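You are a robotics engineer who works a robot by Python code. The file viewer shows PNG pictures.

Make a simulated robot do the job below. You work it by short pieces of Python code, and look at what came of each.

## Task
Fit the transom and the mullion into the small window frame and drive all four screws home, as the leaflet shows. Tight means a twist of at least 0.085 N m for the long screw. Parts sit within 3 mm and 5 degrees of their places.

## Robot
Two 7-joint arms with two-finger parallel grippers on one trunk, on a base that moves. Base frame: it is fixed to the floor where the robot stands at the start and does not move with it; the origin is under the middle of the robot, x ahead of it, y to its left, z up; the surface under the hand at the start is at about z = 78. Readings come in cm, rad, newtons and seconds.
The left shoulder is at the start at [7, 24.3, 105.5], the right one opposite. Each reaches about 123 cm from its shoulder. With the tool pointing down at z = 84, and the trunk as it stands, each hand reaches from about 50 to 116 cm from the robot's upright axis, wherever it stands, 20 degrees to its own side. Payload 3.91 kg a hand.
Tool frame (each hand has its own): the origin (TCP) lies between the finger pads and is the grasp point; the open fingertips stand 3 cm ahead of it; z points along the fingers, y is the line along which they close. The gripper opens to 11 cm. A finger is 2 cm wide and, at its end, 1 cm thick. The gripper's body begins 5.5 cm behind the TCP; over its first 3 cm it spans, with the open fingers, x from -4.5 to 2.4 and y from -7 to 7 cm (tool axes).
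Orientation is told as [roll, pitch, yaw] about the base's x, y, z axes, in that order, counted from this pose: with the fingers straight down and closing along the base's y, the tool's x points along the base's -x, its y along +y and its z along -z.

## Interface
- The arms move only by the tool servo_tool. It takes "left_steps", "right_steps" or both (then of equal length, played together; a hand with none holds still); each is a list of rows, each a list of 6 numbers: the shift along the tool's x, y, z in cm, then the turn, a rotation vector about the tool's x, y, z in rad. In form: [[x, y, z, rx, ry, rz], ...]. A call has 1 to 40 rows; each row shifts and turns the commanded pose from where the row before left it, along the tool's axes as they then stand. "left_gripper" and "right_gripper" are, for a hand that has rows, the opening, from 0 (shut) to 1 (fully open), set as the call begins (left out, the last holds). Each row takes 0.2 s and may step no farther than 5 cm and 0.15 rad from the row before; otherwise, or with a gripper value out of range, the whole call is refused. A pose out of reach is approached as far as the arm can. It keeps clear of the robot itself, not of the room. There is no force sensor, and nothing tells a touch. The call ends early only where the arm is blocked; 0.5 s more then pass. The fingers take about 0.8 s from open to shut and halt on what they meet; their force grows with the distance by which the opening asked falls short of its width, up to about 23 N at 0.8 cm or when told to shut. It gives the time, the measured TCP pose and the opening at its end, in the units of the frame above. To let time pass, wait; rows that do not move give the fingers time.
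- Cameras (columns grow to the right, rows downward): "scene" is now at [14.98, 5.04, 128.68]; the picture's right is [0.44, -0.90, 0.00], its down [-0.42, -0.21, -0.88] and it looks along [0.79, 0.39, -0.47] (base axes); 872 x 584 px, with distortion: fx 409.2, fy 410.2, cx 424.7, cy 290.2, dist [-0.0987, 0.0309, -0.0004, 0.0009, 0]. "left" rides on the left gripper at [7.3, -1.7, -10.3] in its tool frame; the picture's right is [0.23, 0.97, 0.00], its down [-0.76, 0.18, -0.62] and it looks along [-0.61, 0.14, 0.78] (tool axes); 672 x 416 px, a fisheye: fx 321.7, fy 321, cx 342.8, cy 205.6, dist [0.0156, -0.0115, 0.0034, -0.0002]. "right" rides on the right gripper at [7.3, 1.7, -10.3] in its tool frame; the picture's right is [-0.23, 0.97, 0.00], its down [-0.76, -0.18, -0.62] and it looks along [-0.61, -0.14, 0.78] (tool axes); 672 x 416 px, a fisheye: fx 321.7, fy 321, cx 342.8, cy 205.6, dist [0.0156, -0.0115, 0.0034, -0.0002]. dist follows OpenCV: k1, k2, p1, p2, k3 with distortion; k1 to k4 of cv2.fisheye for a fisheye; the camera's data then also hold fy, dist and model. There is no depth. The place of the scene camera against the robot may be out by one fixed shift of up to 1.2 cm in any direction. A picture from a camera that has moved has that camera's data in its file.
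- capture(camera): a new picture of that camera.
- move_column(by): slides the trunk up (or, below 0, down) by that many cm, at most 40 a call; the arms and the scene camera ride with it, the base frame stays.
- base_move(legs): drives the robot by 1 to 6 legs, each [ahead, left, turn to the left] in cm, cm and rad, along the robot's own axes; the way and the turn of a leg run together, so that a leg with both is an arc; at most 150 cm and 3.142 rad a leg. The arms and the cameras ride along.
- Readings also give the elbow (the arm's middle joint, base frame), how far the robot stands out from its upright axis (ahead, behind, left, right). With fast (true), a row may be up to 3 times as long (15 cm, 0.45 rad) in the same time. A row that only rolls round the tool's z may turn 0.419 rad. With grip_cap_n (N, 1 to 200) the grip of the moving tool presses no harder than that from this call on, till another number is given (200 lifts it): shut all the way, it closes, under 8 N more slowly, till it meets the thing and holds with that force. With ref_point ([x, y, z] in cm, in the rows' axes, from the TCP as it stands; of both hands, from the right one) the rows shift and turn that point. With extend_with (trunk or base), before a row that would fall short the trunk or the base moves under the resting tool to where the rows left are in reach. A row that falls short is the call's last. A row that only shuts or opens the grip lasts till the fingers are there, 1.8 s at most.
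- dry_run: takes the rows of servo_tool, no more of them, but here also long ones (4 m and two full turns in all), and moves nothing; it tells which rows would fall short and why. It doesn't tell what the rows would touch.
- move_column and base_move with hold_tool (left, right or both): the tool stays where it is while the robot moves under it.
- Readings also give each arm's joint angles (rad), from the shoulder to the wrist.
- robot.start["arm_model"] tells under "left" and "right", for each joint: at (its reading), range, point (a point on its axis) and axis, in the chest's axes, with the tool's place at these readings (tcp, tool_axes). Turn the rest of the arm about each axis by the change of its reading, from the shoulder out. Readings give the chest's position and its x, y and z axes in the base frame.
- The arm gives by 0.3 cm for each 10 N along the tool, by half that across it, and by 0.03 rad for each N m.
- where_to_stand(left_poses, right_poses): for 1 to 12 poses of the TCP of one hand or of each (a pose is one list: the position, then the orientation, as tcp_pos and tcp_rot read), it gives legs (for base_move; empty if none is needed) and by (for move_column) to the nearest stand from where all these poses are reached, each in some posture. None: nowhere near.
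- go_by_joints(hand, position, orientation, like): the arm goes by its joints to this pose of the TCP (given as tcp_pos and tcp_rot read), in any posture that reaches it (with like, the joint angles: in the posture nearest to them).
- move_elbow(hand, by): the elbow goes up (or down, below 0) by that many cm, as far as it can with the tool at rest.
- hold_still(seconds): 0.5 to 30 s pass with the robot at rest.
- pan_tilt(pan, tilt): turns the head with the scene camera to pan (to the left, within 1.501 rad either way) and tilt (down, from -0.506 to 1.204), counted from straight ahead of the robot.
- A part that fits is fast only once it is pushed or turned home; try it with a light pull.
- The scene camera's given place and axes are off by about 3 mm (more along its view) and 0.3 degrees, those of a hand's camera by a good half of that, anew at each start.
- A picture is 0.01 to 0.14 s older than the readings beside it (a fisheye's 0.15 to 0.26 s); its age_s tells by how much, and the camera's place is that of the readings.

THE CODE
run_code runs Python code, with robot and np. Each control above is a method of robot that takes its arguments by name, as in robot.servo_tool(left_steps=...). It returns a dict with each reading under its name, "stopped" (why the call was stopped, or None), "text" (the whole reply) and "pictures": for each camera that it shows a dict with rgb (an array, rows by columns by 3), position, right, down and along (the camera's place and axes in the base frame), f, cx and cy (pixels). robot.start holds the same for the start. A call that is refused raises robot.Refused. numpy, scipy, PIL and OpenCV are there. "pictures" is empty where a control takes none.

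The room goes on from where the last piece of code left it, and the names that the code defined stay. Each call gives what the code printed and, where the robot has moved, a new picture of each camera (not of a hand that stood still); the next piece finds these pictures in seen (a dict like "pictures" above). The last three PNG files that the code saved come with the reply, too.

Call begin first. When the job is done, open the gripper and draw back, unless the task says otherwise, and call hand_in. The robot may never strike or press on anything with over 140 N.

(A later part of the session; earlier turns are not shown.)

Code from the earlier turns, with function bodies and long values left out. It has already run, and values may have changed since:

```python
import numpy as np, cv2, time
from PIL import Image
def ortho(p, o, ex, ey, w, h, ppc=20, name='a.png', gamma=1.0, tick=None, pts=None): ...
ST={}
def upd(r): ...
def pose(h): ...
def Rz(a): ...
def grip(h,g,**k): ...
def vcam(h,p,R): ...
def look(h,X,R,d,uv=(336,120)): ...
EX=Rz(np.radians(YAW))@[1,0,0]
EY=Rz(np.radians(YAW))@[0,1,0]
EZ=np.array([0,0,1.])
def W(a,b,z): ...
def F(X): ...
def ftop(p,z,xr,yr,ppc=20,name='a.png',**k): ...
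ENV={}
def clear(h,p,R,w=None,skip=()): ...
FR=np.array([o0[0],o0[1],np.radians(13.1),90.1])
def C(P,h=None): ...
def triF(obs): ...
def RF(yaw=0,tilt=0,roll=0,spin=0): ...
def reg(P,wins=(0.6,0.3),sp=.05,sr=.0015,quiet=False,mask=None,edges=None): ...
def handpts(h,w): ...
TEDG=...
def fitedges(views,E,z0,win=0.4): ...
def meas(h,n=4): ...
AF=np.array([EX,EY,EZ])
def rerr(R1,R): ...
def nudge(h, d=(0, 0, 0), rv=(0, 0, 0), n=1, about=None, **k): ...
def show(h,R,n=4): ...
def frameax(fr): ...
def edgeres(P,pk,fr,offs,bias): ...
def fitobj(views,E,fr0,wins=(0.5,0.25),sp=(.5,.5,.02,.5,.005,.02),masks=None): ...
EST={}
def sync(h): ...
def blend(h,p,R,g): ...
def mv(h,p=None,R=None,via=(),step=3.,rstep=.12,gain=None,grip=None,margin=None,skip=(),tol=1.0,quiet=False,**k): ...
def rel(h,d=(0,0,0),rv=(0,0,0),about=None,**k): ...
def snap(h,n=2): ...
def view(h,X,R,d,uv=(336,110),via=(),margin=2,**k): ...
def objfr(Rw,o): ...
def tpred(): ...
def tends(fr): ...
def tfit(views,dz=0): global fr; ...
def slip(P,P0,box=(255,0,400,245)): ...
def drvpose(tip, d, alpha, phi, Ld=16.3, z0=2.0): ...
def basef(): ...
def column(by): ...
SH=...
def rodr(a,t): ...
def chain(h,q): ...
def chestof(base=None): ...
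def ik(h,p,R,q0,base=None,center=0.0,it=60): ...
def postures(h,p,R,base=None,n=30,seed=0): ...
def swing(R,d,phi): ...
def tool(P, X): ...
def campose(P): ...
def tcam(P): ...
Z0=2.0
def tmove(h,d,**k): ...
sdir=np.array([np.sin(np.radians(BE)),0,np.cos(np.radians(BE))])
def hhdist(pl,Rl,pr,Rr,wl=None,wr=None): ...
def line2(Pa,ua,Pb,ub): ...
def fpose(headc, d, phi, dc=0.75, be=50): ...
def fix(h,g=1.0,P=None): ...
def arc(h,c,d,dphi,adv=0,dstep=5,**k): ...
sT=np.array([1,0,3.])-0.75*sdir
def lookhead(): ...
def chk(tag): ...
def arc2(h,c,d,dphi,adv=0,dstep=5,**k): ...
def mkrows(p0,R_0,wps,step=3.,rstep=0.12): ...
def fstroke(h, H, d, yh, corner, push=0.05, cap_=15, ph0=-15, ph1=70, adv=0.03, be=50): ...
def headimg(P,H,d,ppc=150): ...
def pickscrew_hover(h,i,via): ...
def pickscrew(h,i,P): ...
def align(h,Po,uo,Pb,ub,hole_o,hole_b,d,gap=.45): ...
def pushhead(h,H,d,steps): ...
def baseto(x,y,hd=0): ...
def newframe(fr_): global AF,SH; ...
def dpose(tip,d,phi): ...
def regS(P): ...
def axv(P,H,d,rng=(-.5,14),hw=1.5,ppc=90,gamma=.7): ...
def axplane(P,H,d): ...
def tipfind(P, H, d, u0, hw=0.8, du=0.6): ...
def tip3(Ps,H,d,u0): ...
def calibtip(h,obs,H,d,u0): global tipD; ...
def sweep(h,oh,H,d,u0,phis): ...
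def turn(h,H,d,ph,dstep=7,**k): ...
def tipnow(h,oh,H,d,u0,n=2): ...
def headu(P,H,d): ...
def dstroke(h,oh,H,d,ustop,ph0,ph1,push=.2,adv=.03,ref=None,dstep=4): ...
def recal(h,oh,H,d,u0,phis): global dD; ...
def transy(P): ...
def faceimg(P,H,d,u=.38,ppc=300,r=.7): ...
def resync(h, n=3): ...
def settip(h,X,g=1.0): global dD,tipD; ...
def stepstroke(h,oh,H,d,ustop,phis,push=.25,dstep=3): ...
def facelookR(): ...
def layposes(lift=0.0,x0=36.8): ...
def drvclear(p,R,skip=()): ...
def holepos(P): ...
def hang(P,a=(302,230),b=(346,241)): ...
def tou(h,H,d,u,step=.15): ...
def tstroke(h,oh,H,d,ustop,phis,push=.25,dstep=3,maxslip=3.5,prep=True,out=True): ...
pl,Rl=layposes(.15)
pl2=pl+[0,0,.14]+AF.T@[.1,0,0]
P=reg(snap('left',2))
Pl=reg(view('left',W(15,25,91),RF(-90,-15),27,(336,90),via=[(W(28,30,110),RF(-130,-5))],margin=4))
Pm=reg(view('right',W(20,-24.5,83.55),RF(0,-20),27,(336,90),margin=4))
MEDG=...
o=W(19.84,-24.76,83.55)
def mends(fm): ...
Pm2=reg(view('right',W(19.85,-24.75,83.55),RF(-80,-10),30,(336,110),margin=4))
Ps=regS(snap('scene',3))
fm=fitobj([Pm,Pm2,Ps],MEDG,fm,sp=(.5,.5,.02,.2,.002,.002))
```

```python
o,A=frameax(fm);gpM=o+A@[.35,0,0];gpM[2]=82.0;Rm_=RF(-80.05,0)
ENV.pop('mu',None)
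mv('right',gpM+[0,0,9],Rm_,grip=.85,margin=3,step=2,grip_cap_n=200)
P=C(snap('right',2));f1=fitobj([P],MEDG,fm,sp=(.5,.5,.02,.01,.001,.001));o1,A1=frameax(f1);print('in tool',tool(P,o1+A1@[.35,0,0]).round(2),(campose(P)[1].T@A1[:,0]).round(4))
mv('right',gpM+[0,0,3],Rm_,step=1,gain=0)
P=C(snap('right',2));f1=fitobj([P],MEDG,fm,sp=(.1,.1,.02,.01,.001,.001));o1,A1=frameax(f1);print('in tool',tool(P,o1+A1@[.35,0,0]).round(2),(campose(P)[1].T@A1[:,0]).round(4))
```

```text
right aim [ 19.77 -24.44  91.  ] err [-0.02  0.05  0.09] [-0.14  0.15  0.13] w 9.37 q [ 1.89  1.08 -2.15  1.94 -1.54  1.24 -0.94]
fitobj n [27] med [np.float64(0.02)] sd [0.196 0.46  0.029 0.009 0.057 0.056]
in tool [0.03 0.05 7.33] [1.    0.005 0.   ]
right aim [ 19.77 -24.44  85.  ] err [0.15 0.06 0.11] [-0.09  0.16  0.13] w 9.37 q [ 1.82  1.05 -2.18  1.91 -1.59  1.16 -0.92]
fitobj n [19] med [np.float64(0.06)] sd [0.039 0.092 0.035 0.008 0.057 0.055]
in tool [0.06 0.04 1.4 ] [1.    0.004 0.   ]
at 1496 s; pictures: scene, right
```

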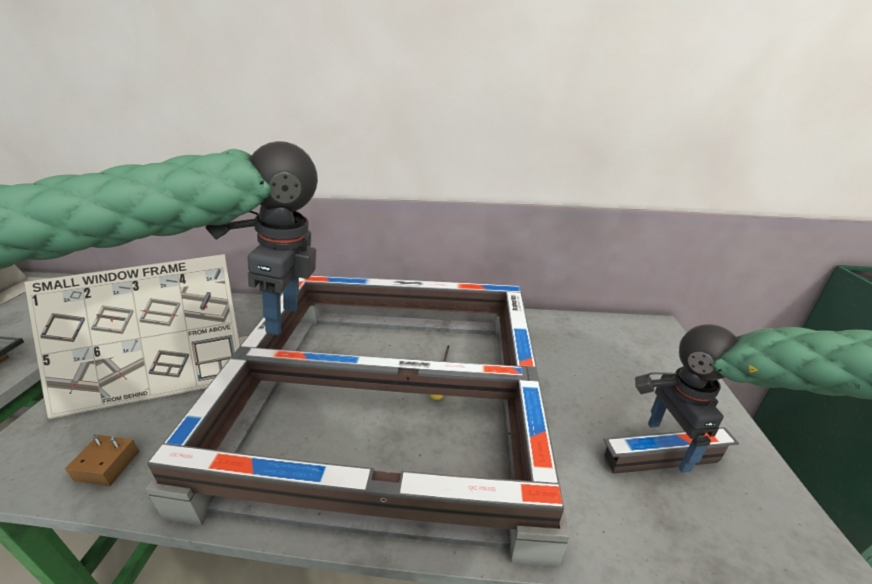

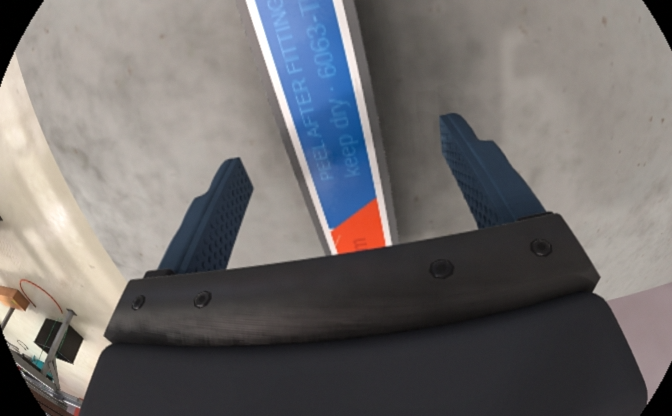

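```python
rel('right',(0,0,-3),step=1)
grip('right',.42);grip('right',0.0,grip_cap_n=12);grip('right',0.0,grip_cap_n=200)
PM0=C(snap('right',2));Ps=regS(snap('scene',3))
p,R=EST['right'];pm,Rm=pose('right');print(AF@(pm-p),rerr(Rm,R))
o,A=frameax(fm);Min=(R.T@(o-p),R.T@A);print(Min)
rel('right',(0,0,1),step=.4);rel('right',(0,0,19),step=2)
PM1=C(snap('right',2));print(ST['right_grip_width'])
Image.fromarray(np.hstack([PM0['rgb'][:280,150:520],PM1['rgb'][:280,150:520]])).save('a.png')
```

```text
right aim [ 19.77 -24.44  82.  ] err [ 0.16 -0.05 -0.05] [-0.11  0.27  0.13] w 9.37 q [ 1.77  1.04 -2.18  1.89 -1.62  1.12 -0.92]
right width 4.58
right width 4.0
right width 4.0
[ 0.087 -0.101  0.01 ] [0.093 0.133 0.298]
(array([-0.35 , -0.   , -1.643]), array([[ 1.   ,  0.   ,  0.   ],
       [ 0.   , -1.   , -0.001],
       [ 0.   ,  0.001, -1.   ]]))
right aim [ 19.77 -24.44  83.  ] err [ 0.05 -0.21  0.02] [0.09 0.13 0.3 ] w 4.0 q [ 1.78  1.05 -2.17  1.9  -1.61  1.14 -0.92]
right aim [ 19.77 -24.44 102.  ] err [ 0.08 -0.06  0.01] [0.14 0.2  0.18] w 4.0 q [ 2.01  1.11 -2.07  1.95 -1.43  1.4  -0.96]
4.0
at 1505 s; pictures: scene, right, a.png
```

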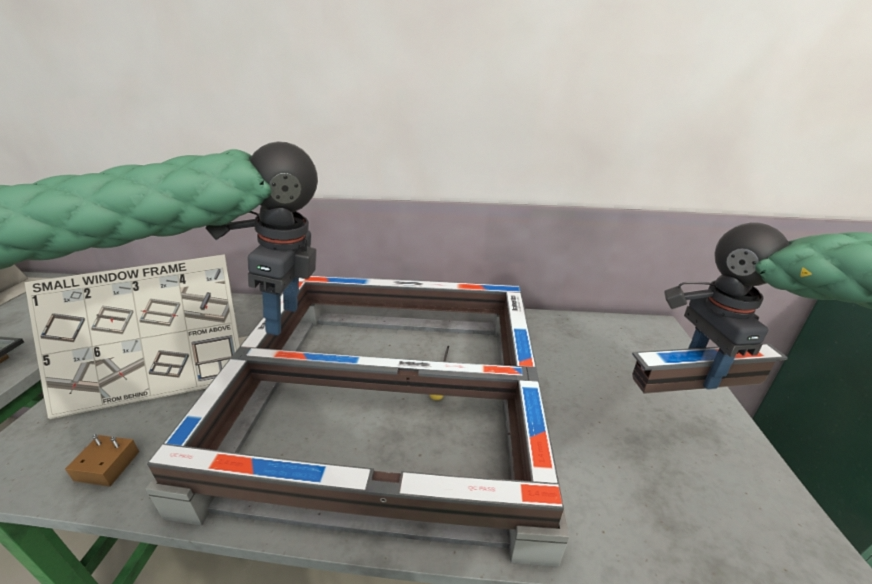

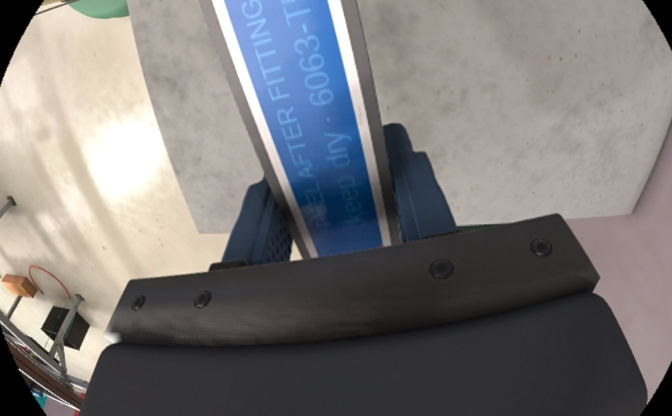

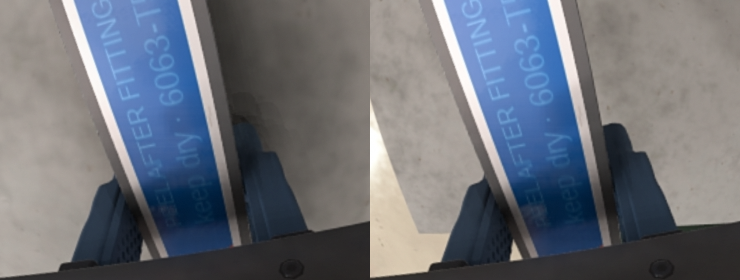

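```python
def mpose(x,y,ztop,yaw=0):
    A=Rz(FR[2]+np.radians(yaw));R=A@Min[1].T;return W(x,y,ztop)-R@Min[0],R
def mpred(): p,R=EST['right'];return objfr(R@Min[1],p+R@Min[0])
pT,RT=mpose(14.6,25.03,91.04);print(F(pT),clear('right',pT,RT,4.0))
for tilt,dist,uv in((10,27,(336,90)),(15,27,(336,80)),(20,27,(336,80)),(5,30,(336,90))):
    R=RF(-90,tilt);p=look('left',W(14.6,25,92),R,dist,uv)
    print(tilt,F(p).round(1),F(vcam('left',p,R)['position']).round(1),clear('left',p,R)[0],hhdist(p,R,pT,RT,wr=4)[0],hhdist(p,R,pT+[0,0,8],RT,wr=4)[0],ik('left',p,R,ST['left_joint angles'])[:3])
print(ik('right',pT,RT,np.array(ST['right_joint angles'])+[0,0,0,0,0,0,1.5]))
```

```text
[14.951 25.031 89.397] [(7.0, 'cam', 'trans'), (7.5, 'body', 'near'), (8.3, 'finger', 'table'), (11.3, 'wrist', 'near')]
10 [ 15.   28.6 106.9] [ 13.2  37.6 115.8] (14.7, 'finger', 'trans') (-2.6, 'finger', 'wrist') (-5.3, 'body', 'wrist') (array([ 1.671,  0.873, -1.562,  2.074,  1.731, -1.446, -0.371]), np.float64(3.851330112421174e-09), np.float64(0.43893594537846736))
15 [ 15.2  29.2 107. ] [ 13.4  39.  115.1] (14.6, 'finger', 'trans') (-2.5, 'finger', 'wrist') (-4.3, 'body', 'wrist') (array([ 1.647,  0.91 , -1.541,  2.075,  1.759, -1.382, -0.412]), np.float64(3.806221647276816e-09), np.float64(0.4380415768334065))
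20 [ 15.2  30.5 106.6] [ 13.4  40.9 113.8] (14.2, 'finger', 'trans') (-1.7, 'finger', 'wrist') (-2.7, 'body', 'wrist') (array([ 1.617,  0.96 , -1.522,  2.08 ,  1.79 , -1.314, -0.466]), np.float64(1.237771342916879e-08), np.float64(0.4333110683809607))
5 [ 14.9  28.5 110. ] [ 13.1  36.7 119.6] (17.4, 'finger', 'near') (-2.5, 'finger', 'wrist') (-5.4, 'body', 'wrist') (array([ 1.725,  0.839, -1.562,  2.063,  1.749, -1.544, -0.343]), np.float64(1.9812469033780665e-09), np.float64(0.45022888177399256))
(array([ 1.763,  0.254, -1.998,  1.83 , -1.48 ,  1.165,  1.519]), np.float64(2.2164942765315114e-08), np.float64(0.5671583798305406), array([  8.856, -20.748, 127.762]))
at 1505 s; pictures: none, as the robot has not moved
```

```python
cands={'side':(W(14.6,25,92),RF(-90,42),30,(336,100)),'side2':(W(14.6,25,92),RF(-90,35),33,(336,130)),
'front':(W(3,25,91),RF(-20,25),22,(336,100)),'front2':(W(3,25,91),RF(-45,25),22,(336,90)),'front3':(W(3,25,91),RF(0,30),22,(336,100)),
'back':(W(26,25,91),RF(-135,30),24,(336,90)),'back2':(W(26,25,91),RF(-110,35),26,(336,90)),'back3':(W(26,25,91),RF(-180,35),26,(336,100))}
OB={}
for k,(X,R,dist,uv) in cands.items():
    p=look('left',X,R,dist,uv);OB[k]=(p,R);q,e,m,el=ik('left',p,R,ST['left_joint angles'],center=.2)
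    print(k,F(p).round(1),F(vcam('left',p,R)['position']).round(1),clear('left',p,R)[0],hhdist(p,R,pT,RT,wr=4)[0],hhdist(p,R,pT+[0,0,7],RT,wr=4)[0],q.round(2),round(e,2),round(m,2))
```

```text
side [ 14.7  39.  103.4] [ 12.9  51.4 106.2] (11.7, 'finger', 'near') (5.5, 'finger', 'body') (5.5, 'finger', 'body') [ 1.18  1.17 -1.15  2.06  1.98 -1.15 -0.8 ] 0.0 0.45
side2 [ 13.9  41.6 104.2] [ 12.1  53.5 108.5] (11.9, 'finger', 'near') (8.2, 'finger', 'wrist') (8.3, 'finger', 'body') [ 1.29  1.2  -1.23  2.07  1.93 -1.23 -0.77] 0.0 0.44
front [ -1.   27.  100.4] [-11.9  29.1 106.6] (6.2, 'finger', 'near') (8.0, 'body', 'wrist') (7.9, 'body', 'body') [ 1.54  0.95 -1.6   2.51  1.1  -1.43  1.31] 5.65 0.0
front2 [  0.7  28.3 100.8] [ -8.4  34.8 107.1] (6.6, 'finger', 'near') (4.9, 'body', 'wrist') (4.5, 'body', 'body') [ 1.44  1.05 -1.47  2.51  1.24 -1.28  0.72] 0.78 0.0
front3 [-2.3 25.5 99.9] [-13.7  23.7 105.2] (6.0, 'finger', 'near') (10.1, 'body', 'wrist') (10.7, 'body', 'wrist') [ 1.65  0.81 -1.74  2.51  0.99 -1.59  1.82] 8.49 0.0
back [ 30.9  29.1 101.8] [ 37.7  38.4 107.1] (7.6, 'finger', 'trans') (4.1, 'finger', 'cam') (5.1, 'body', 'cam') [ 1.48  0.68 -1.45  1.49  2.02 -1.6  -1.53] 0.0 0.4
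back2 [ 29.5  33.1 102.4] [ 31.9  44.9 106.7] (8.3, 'finger', 'trans') (5.5, 'finger', 'cam') (6.3, 'body', 'body') [ 1.34  0.82 -1.26  1.62  1.98 -1.45 -1.15] 0.0 0.55
back3 [ 35.3  24.7 101.7] [ 47.2  26.5 106. ] (8.8, 'finger', 'trans') (6.4, 'finger', 'cam') (8.3, 'body', 'cam') [ 1.63  0.4  -1.72  1.17  2.1  -1.91 -2.33] 0.0 0.09
at 1505 s; pictures: none, as the robot has not moved
```

```python
mv('left',*OB['side2'],margin=4,step=2)
p0,R_0=EST['right'];pH,RH=mpose(14.6,25.03,91.04+7)
mv('right',pH+[0,0,3],RH,via=[(W(18,-12,104),RF(-115,0)),(W(16,5,103),RF(-150,0))],margin=4,step=2.5,rstep=.1)
mv('right',pH,RH,step=1,gain=0)
upd(robot.pan_tilt(pan=0.1,tilt=0.55))
Pl=reg(snap('left',3));Ps=regS(snap('scene',3))
mends(mpred());fm=fitobj([Pl,Ps],MEDG,mpred(),sp=(.3,.3,.01,.3,.005,.01));mends(fm)
```

```text
left aim [ 13.86  41.57 104.24] err [0.11 0.13 0.07] [-0.01 -0.09  0.17] w 5.48 q [ 1.47  1.22 -1.45  2.09  1.96 -1.14 -0.78]
right aim [14.95 25.03 99.4 ] err [0.08 0.01 0.03] [-0.2   0.03  0.38] w 4.0 q [ 1.95  0.27 -2.01  1.88 -1.31  1.16  1.47]
right aim [14.95 25.03 96.4 ] err [ 0.02 -0.11  0.  ] [ 0.25  0.26 -0.08] w 4.0 q [ 1.92  0.26 -2.03  1.88 -1.34  1.13  1.49]
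reg n 29 med 0.05 shift F [-0.06  0.03  0.01] turn [ 0.07  0.03 -0.01]
centre [14.6  25.03 98.04] red end [ 2.05 25.03 98.04] blue end [27.15 25.03 98.04] yaw 0.00 roll 0.00 pitch 0.00
fitobj n [6, 18] med [np.float64(0.03), np.float64(0.14)] sd [0.013 0.022 0.159 0.03  0.236 0.164]
centre [14.57 24.91 98.09] red end [ 2.02 24.94 98.09] blue end [27.12 24.88 98.08] yaw -0.15 roll 0.17 pitch 0.02
at 1516 s; pictures: scene, right, left
```

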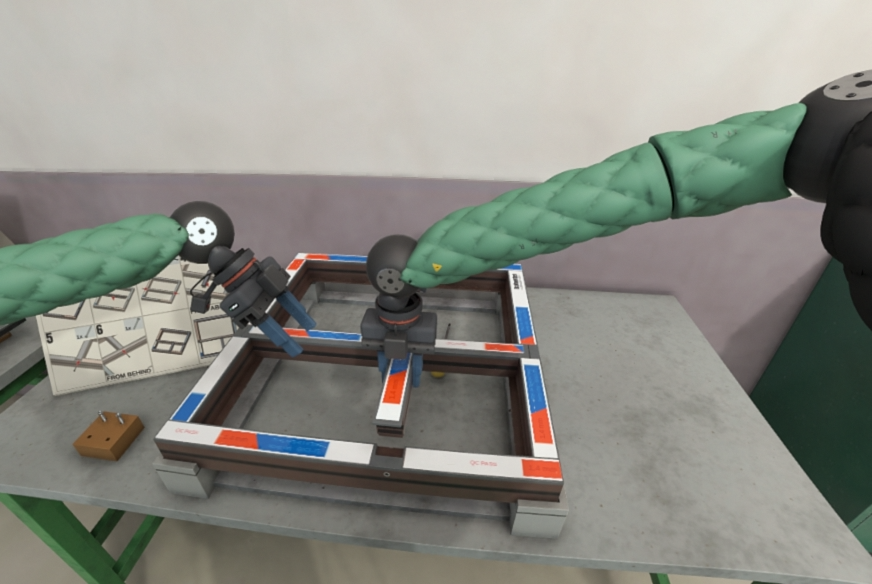

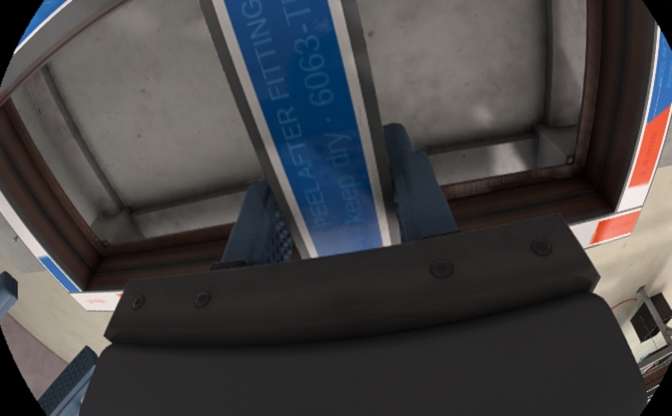

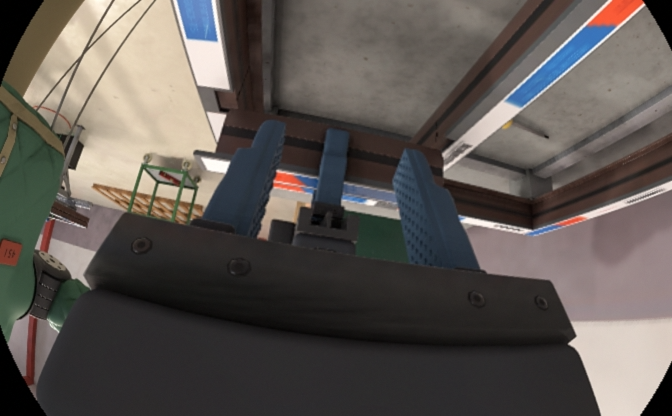

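```python
grip('left',0.0)
R=RF(-90,45);OB['side3']=(look('left',W(14.6,27,91),R,27,(336,80)),R)
print(hhdist(*OB['side3'],*EST['right']),hhdist(*OB['side3'],pT,RT),clear('left',*OB['side3'])[0])
mv('left',*OB['side3'],margin=3,step=1.5)
rel('right',(0.0,0.1,-1.2),(0,0,.1),step=.5)
Pl=reg(snap('left',4));Ps=regS(snap('scene',3))
fm=fitobj([Pl,Ps],MEDG,mpred(),sp=(.3,.3,.01,.3,.005,.01));mends(fm)
def side(P,zr=(98,88),y=27.03,ppc=90,gamma=.55):
    return np.hstack([ortho(P,W(0,y,0),EX,EZ,xr,zr,ppc,None,gamma=gamma,tick=1) for xr in((0.5,7.5),(22.5,29.5))])
Image.fromarray(side(Pl)).save('a.png')
```

```text
left width 0.0
[(4.8, 'finger', 'body'), (6.7, 'finger', 'finger')] [(4.6, 'finger', 'body'), (5.1, 'finger', 'wrist')] (11.1, 'cam', 'lj')
left aim [ 15.2   38.18 101.86] err [ 0.03 -0.14 -0.03] [-0.15 -0.04 -0.03] w 0.0 q [ 1.38  1.18 -1.42  2.07  2.05 -1.   -0.86]
right aim [14.95 25.13 95.2 ] err [-0.07 -0.11  0.05] [ 0.14  0.31 -0.18] w 4.0 q [ 1.91  0.26 -2.04  1.88 -1.36  1.12  1.5 ]
reg n 18 med 0.03 shift F [0.05 0.01 0.  ] turn [-0.04  0.04 -0.02]
fitobj n [15, 18] med [np.float64(0.09), np.float64(0.21)] sd [0.016 0.017 0.128 0.007 0.215 0.04 ]
centre [14.6  24.99 96.78] red end [ 2.05 25.05 96.85] blue end [27.15 24.93 96.72] yaw -0.25 roll -0.15 pitch 0.29
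at 1520 s; pictures: scene, right, left, a.png
```

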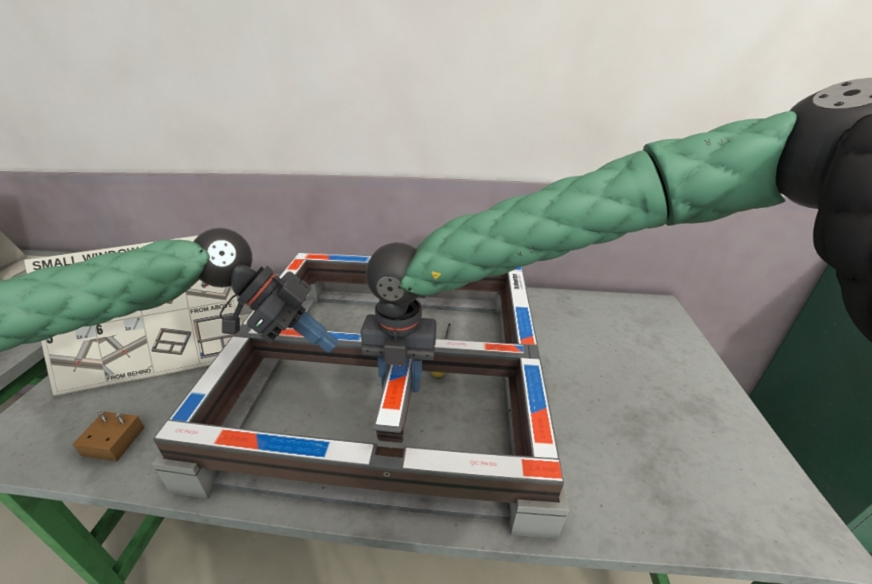

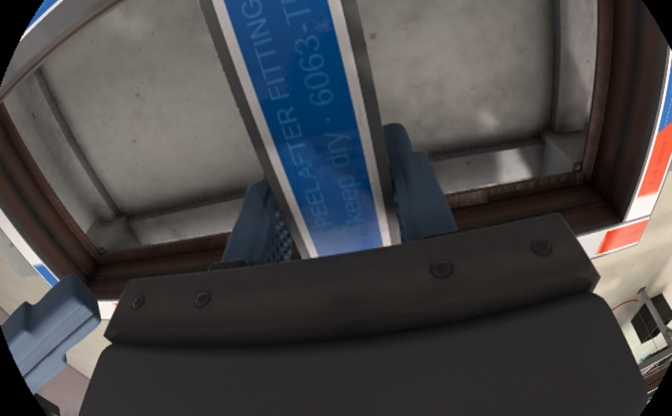

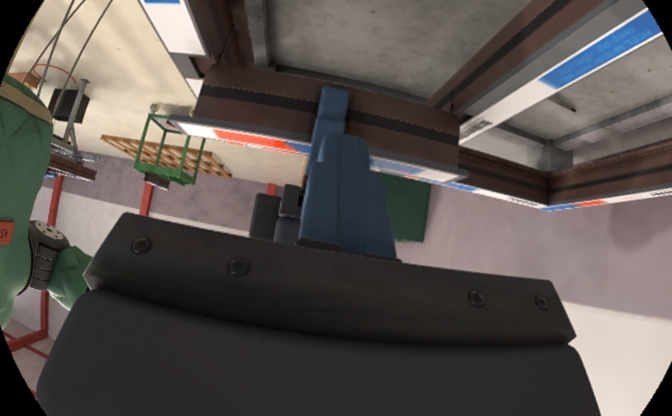

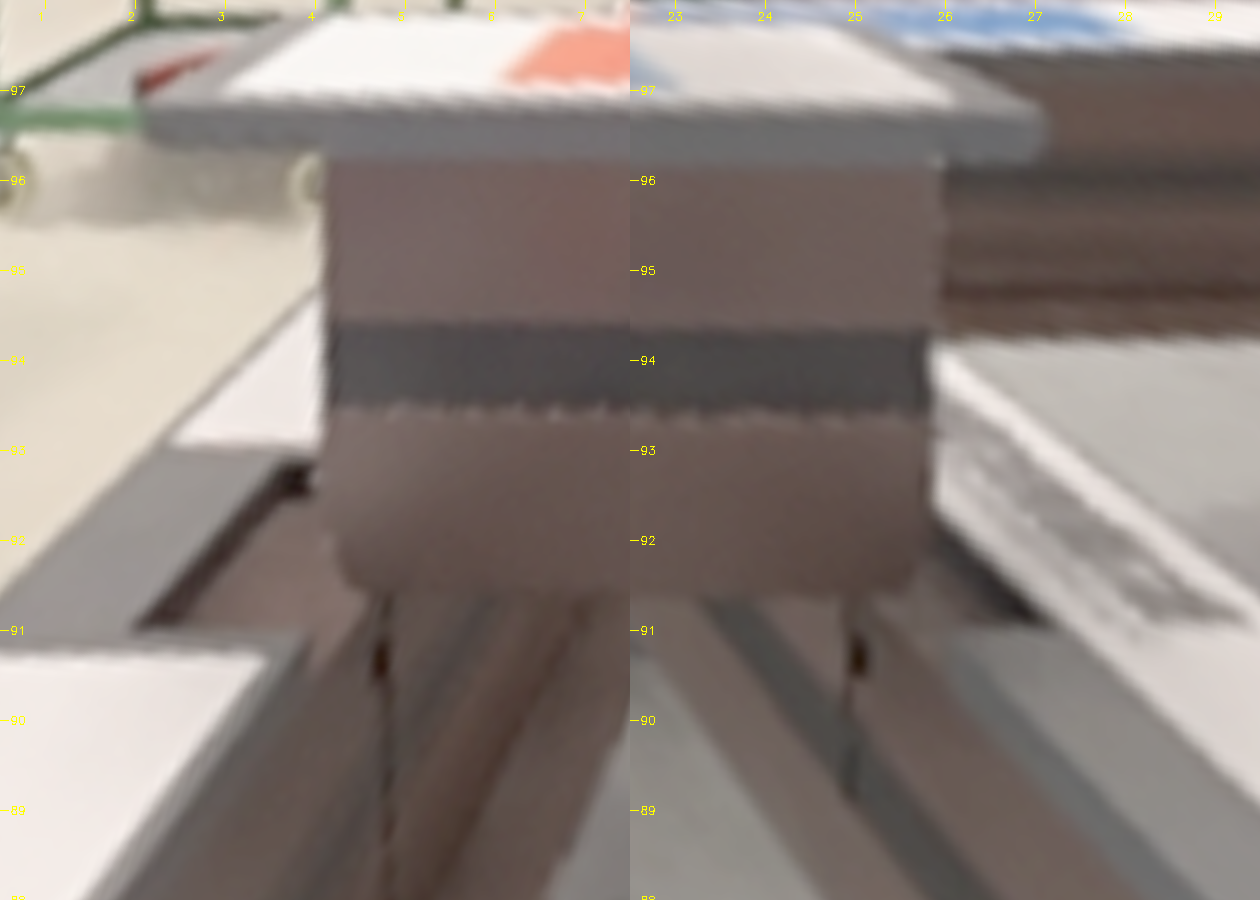

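```python
c=frameax(fm)[0]
rel('right',(0.0,0.04,0),(0,-.25,.2),about=c,quiet=True)
rel('right',(0,0,-1.5),step=.3);rel('right',(0,0,-3.25),step=.5)
Pl=reg(snap('left',4));Ps=regS(snap('scene',4))
mends(mpred());fm=fitobj([Pl,Ps],MEDG,mpred(),sp=(.3,.3,.01,.3,.005,.01));mends(fm)
Image.fromarray(side(Pl,(93.5,88.5))).save('a.png')
ortho(Ps,W(2.0,0,0),EY,EZ,(29,21),(94,88),100,'b.png',gamma=.7)
```

```text
right aim [14.96 25.17 93.7 ] err [-0.1  -0.04  0.03] [0.25 0.05 0.25] w 4.0 q [ 1.89  0.25 -2.05  1.88 -1.38  1.1   1.5 ]
right aim [14.96 25.17 90.45] err [ 0.05 -0.08  0.07] [ 0.14 -0.07  0.08] w 4.0 q [ 1.86  0.24 -2.08  1.86 -1.41  1.07  1.51]
reg n 40 med 0.06 shift F [ 0.04 -0.01  0.02] turn [ 0.02  0.06 -0.01]
centre [14.6  25.17 92.09] red end [ 2.05 25.1  92.04] blue end [27.15 25.24 92.14] yaw 0.30 roll -0.00 pitch -0.25
fitobj n [27, 18] med [np.float64(0.08), np.float64(0.15)] sd [0.013 0.013 0.103 0.007 0.136 0.049]
centre [14.62 25.1  92.04] red end [ 2.07 25.06 92.03] blue end [27.17 25.14 92.06] yaw 0.17 roll -0.38 pitch -0.05
at 1525 s; pictures: scene, right, a.png, b.png
```

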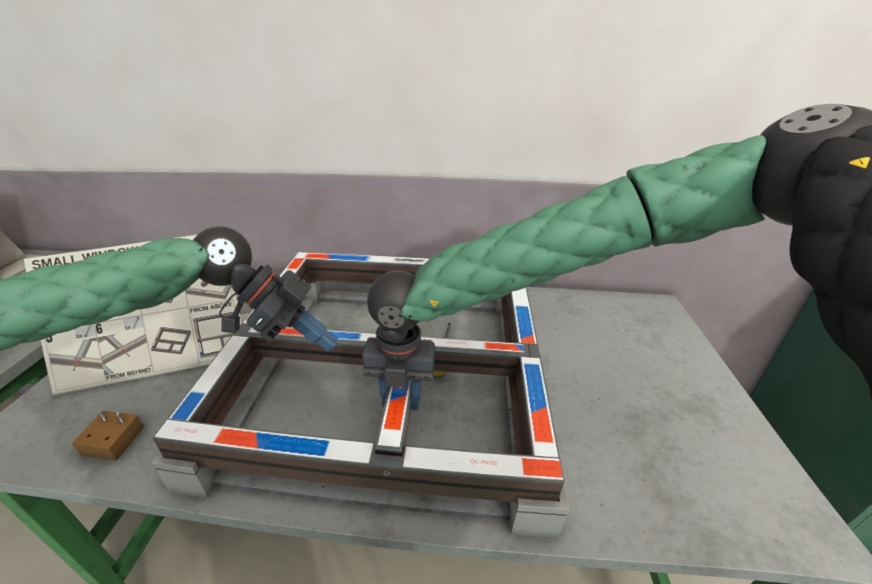

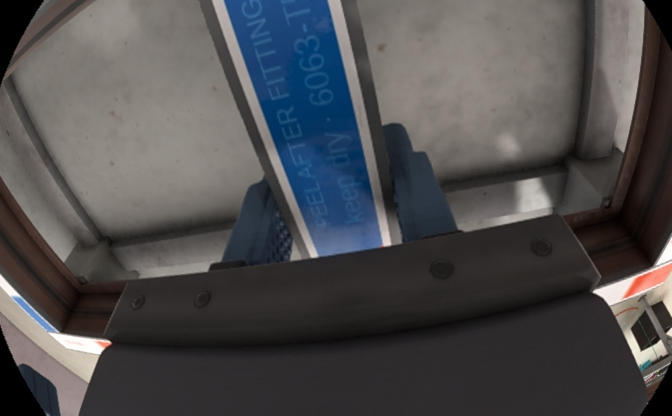

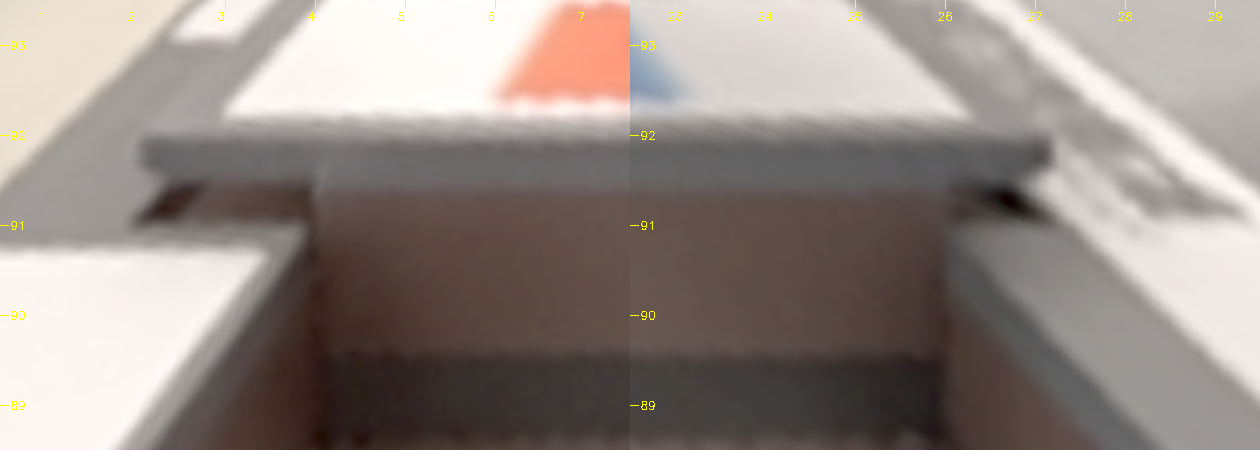

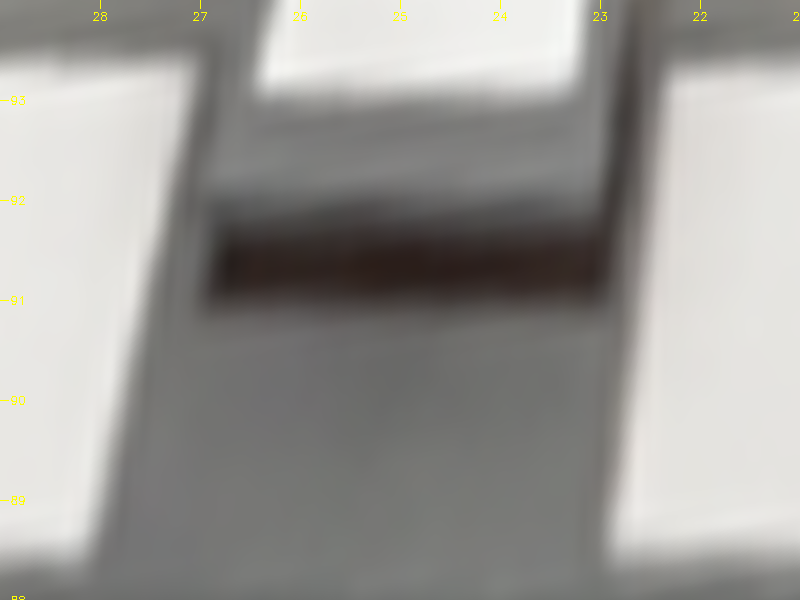

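```python
c=frameax(fm)[0]
rel('right',(-0.01,-0.06,0),(0,0,-.1),about=c,quiet=True)
def mcheck(dz=0):
    global fm,Pl,Ps
    Pl=reg(snap('left',3),quiet=True);Ps=regS(snap('scene',3));f0=fm.copy();f0[3]+=dz
    fm=fitobj([Pl,Ps],MEDG,f0,sp=(.3,.3,.01,.4,.005,.02));mends(fm);return side(Pl,(92.5,89.5))
ims=[]
rel('right',(0,0,-.4),step=.15);ims.append(mcheck(-.4))
rel('right',(0,0,-.35),step=.1);ims.append(mcheck(-.3))
Image.fromarray(np.vstack(ims)).save('a.png')
```

```text
right aim [14.95 25.11 90.05] err [0.01 0.03 0.02] [ 0.14 -0.07  0.18] w 4.0 q [ 1.86  0.23 -2.08  1.86 -1.42  1.07  1.52]
fitobj n [28, 18] med [np.float64(0.04), np.float64(0.14)] sd [0.013 0.013 0.101 0.007 0.135 0.05 ]
centre [14.63 25.04 91.61] red end [ 2.08 25.   91.61] blue end [27.18 25.07 91.61] yaw 0.14 roll -0.51 pitch -0.01
right aim [14.95 25.11 89.7 ] err [-0.08 -0.17  0.07] [0.25 0.05 0.18] w 4.0 q [ 1.86  0.24 -2.09  1.86 -1.42  1.06  1.52]
fitobj n [24, 18] med [np.float64(0.08), np.float64(0.15)] sd [0.013 0.014 0.105 0.007 0.146 0.052]
centre [14.62 24.98 91.33] red end [ 2.07 24.98 91.34] blue end [27.17 24.97 91.31] yaw -0.02 roll -0.62 pitch 0.08
at 1529 s; pictures: scene, right, a.png
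```

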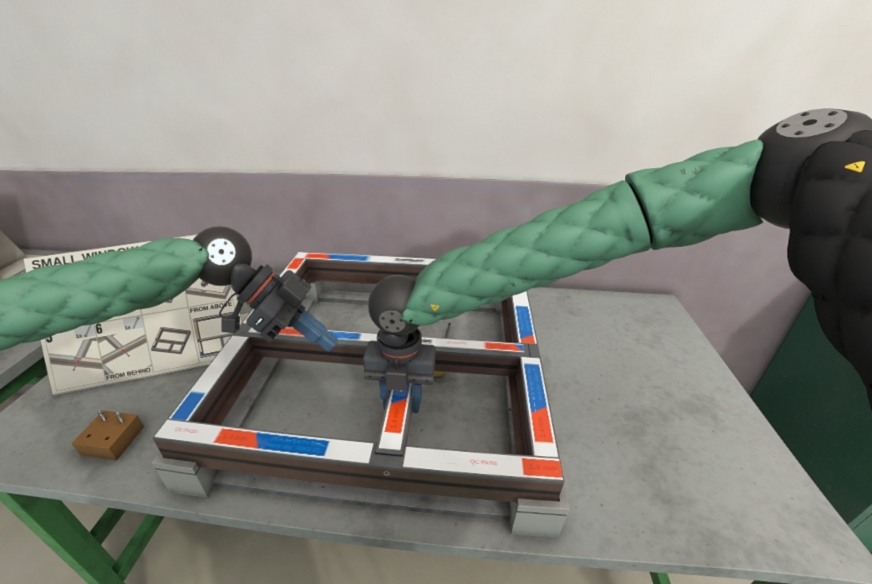

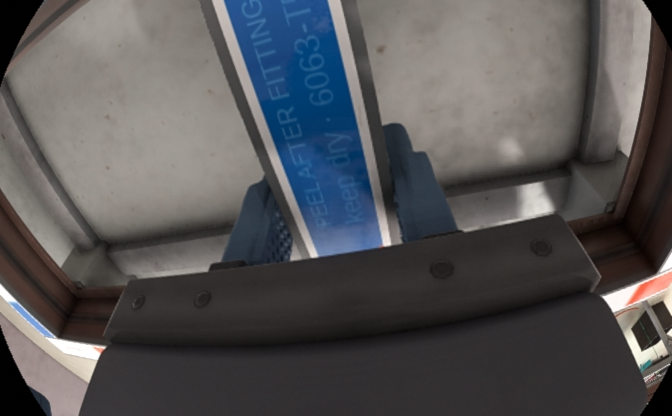

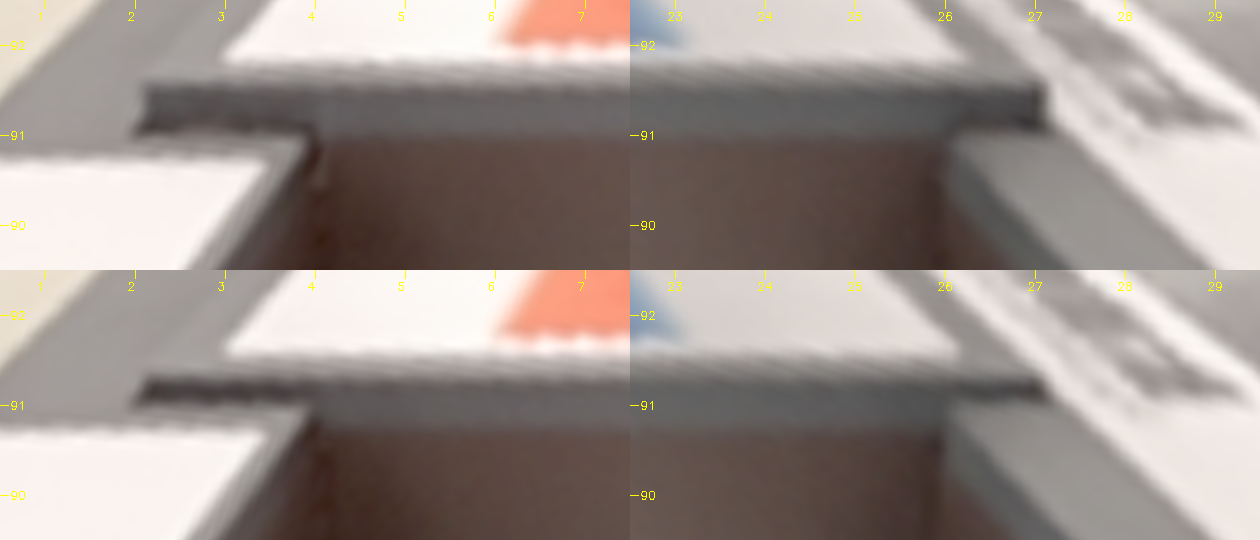

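```python
ims=[]
rel('right',(0,0.03,-.42),step=.1);ims.append(mcheck(-.28))
o,A=frameax(fm)
if o[2]<91.14:
    grip('right',.39);grip('right',.6);ims.append(mcheck(0));rel('right',(0,0,7),step=1.5);ims.append(mcheck(0))
Image.fromarray(np.vstack(ims)).save('a.png')
```

```text
right aim [14.95 25.14 89.28] err [-0.12 -0.04  0.17] [0.08 0.05 0.06] w 4.0 q [ 1.85  0.23 -2.09  1.86 -1.42  1.07  1.52]
fitobj n [25, 18] med [np.float64(0.05), np.float64(0.13)] sd [0.013 0.013 0.103 0.008 0.142 0.052]
centre [14.59 24.99 91.02] red end [ 2.04 25.   91.04] blue end [27.14 24.98 91.  ] yaw -0.04 roll -0.84 pitch 0.08
right width 4.31
right width 6.62
fitobj n [27, 18] med [np.float64(0.04), np.float64(0.14)] sd [0.013 0.013 0.1   0.007 0.138 0.051]
centre [14.59 25.02 91.02] red end [ 2.04 25.04 91.04] blue end [27.14 25.   91.01] yaw -0.08 roll -0.90 pitch 0.06
right aim [14.95 25.14 96.28] err [-0.18 -0.2  -0.07] [-0.03  0.28  0.12] w 6.62 q [ 1.92  0.26 -2.03  1.88 -1.34  1.13  1.49]
fitobj n [38, 30] med [np.float64(0.06), np.float64(0.16)] sd [0.011 0.007 0.057 0.005 0.119 0.036]
centre [14.58 25.04 91.04] red end [ 2.03 25.03 91.03] blue end [27.13 25.06 91.04] yaw 0.07 roll -1.00 pitch -0.03
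at 1536 s; pictures: scene, right, a.png
```

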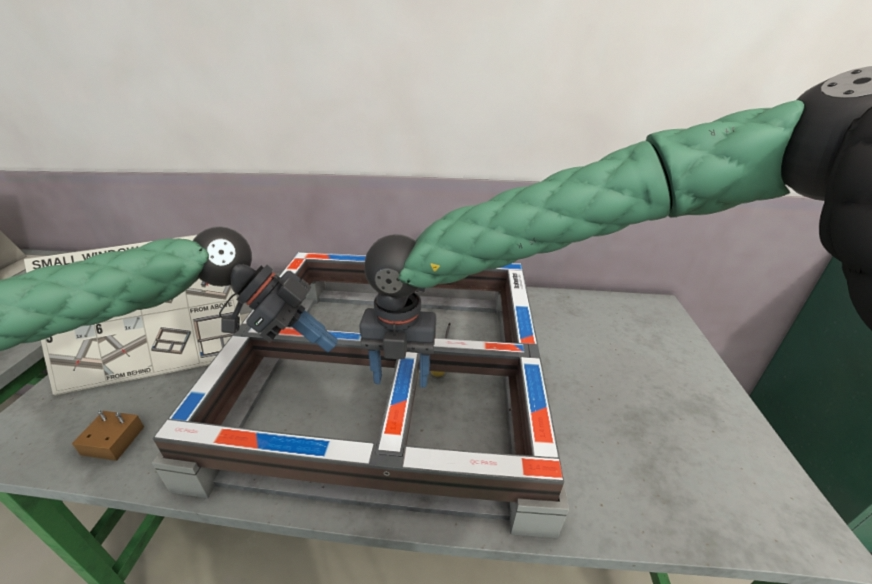

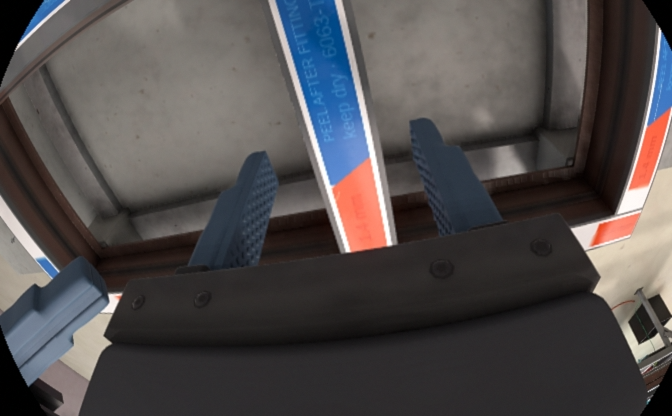

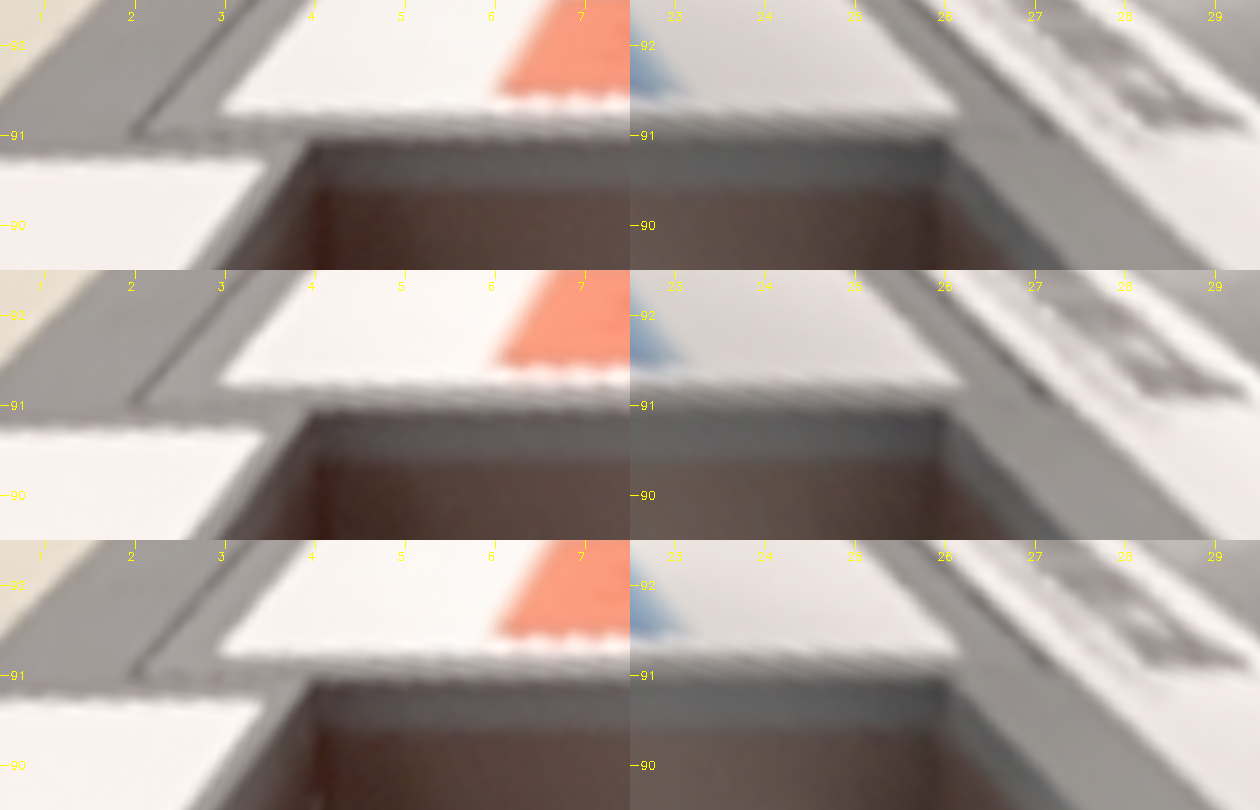

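```python
ENV['mul']=(2,27.2,23,27.1,85.5,91.05)
mv('left',W(12,52,112),RF(-90,15),via=[(EST['left'][0]+AF.T@[0,4,2],EST['left'][1])],margin=4,grip=.5)
rel('right',(0,0,12),step=2.5)
P=reg(view('right',W(14.6,25,91),RF(-90,-18),28,(336,90),margin=4));MT=P
ftop(P,91.04,(-1,31),(21,29),36,'a.png',gamma=.7)
mv('right',W(5,8,112),RF(0,20),margin=4)
mv('left',W(10,62,115),RF(-30,0),margin=4)
print(sT,sdir,Z0,SH)
baseto(-58,58)
```

```text
left aim [ 12.  52. 112.] err [-0.   -0.06 -0.04] [-0.24  0.22  0.28] w 5.49 q [ 1.6   1.29 -1.38  2.09  1.86 -1.56 -0.74]
right aim [ 14.95  25.14 108.28] err [ 0.02 -0.1   0.02] [-0.03  0.28  0.12] w 6.62 q [ 2.03  0.3  -1.94  1.87 -1.2   1.25  1.43]
right aim [ 15.43  21.02 106.77] err [ 0.05 -0.04 -0.1 ] [0.33 0.05 0.07] w 6.62 q [ 1.83  0.52 -1.76  1.97 -1.34  1.11 -0.17]
reg n 24 med 0.07 shift F [-0.03 -0.02 -0.04] turn [ 0.05  0.05 -0.12]
right aim [  5.   8. 112.] err [ 0.06 -0.11  0.02] [-0.32 -0.11  0.06] w 6.62 q [ 2.03  0.69 -1.8   2.37 -1.63  1.4  -1.47]
left aim [ 10.  62. 115.] err [ 0.06 -0.   -0.03] [ 0.06  0.1  -0.08] w 5.49 q [ 1.74  1.36 -1.44  2.06  1.74 -1.81  0.2 ]
[0.425 0.    2.518] [0.766 0.    0.643] 2.0 [array([ 5.153, 78.884, 83.526]), array([ 5.163, 82.914, 83.549]), array([ 9.196, 78.873, 83.485]), array([ 9.171, 82.893, 83.525])]
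base [-58.077  58.206   0.29 ] L [  2.703 105.766 114.87 ] R [ -2.248  51.899 112.13 ]
at 1552 s; pictures: scene, right, left, a.png
```

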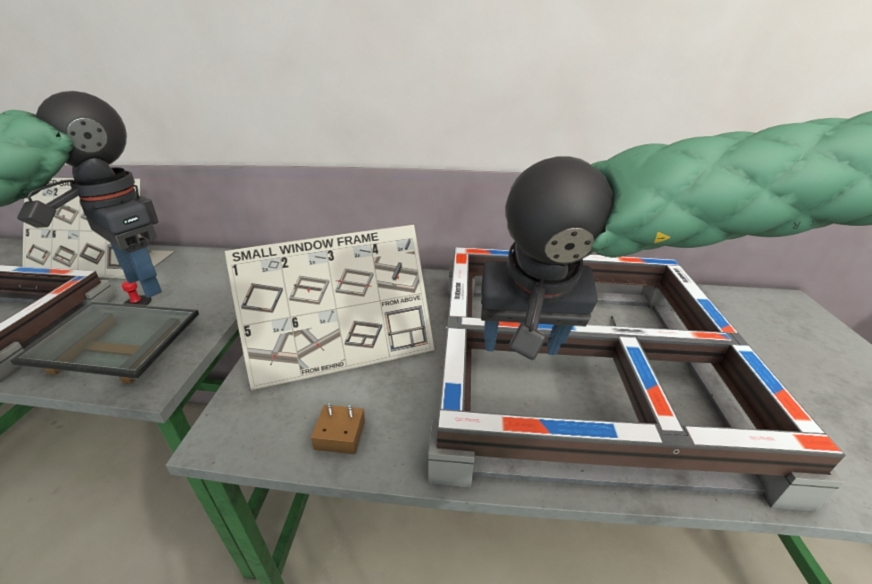

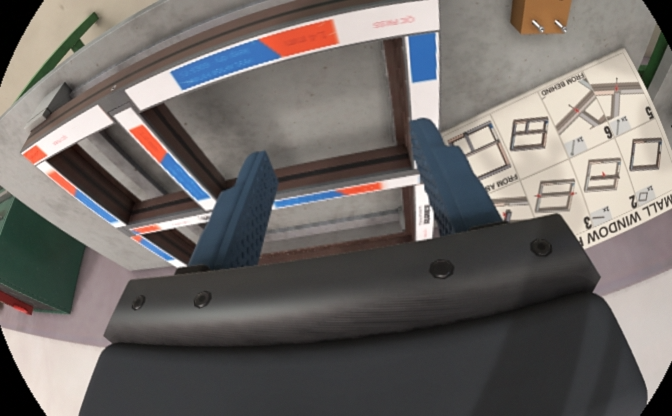

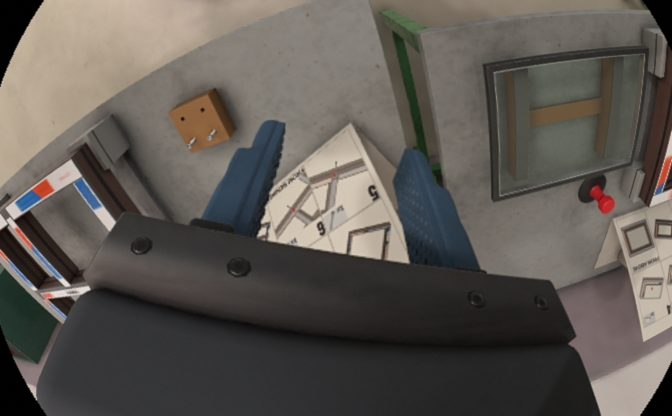

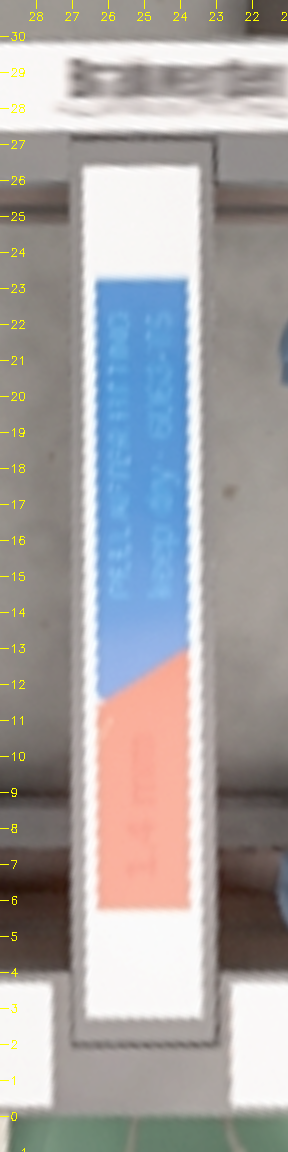

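```python
Rp=RF(0,50);pp=W(*SH[2])-Rp@[0,0,Z0]
print(clear('right',pp,Rp,2.4),hhdist(*EST['left'],pp+[0,0,12],Rp),ik('right',pp,Rp,ST['right_joint angles']))
P=pickscrew_hover('right',2,[(W(4,74,103),RF(0,45))])
```

```text
[(-1.0, 'finger', 'scr'), (4.8, 'cam', 'table'), (5.1, 'body', 'sb'), (8.7, 'wrist', 'sb')] [(17.7, 'finger', 'body'), (18.4, 'body', 'body')] (array([ 1.681, -0.002, -2.109,  1.896, -2.463,  1.445, -0.96 ]), np.float64(2.9878371749457007e-10), np.float64(0.39928217168484703), array([  3.002,  37.265, 123.001]))
right aim [ 7.66 78.87 88.77] err [ 0.09 -0.06 -0.2 ] [-0.11  0.04  0.04] w 2.41 q [ 1.75  0.01 -2.08  1.95 -2.41  1.46 -0.96]
[3.045 0.172 4.361] [  2.51   36.532 126.73 ]
at 1557 s; pictures: scene, right, a.png
```

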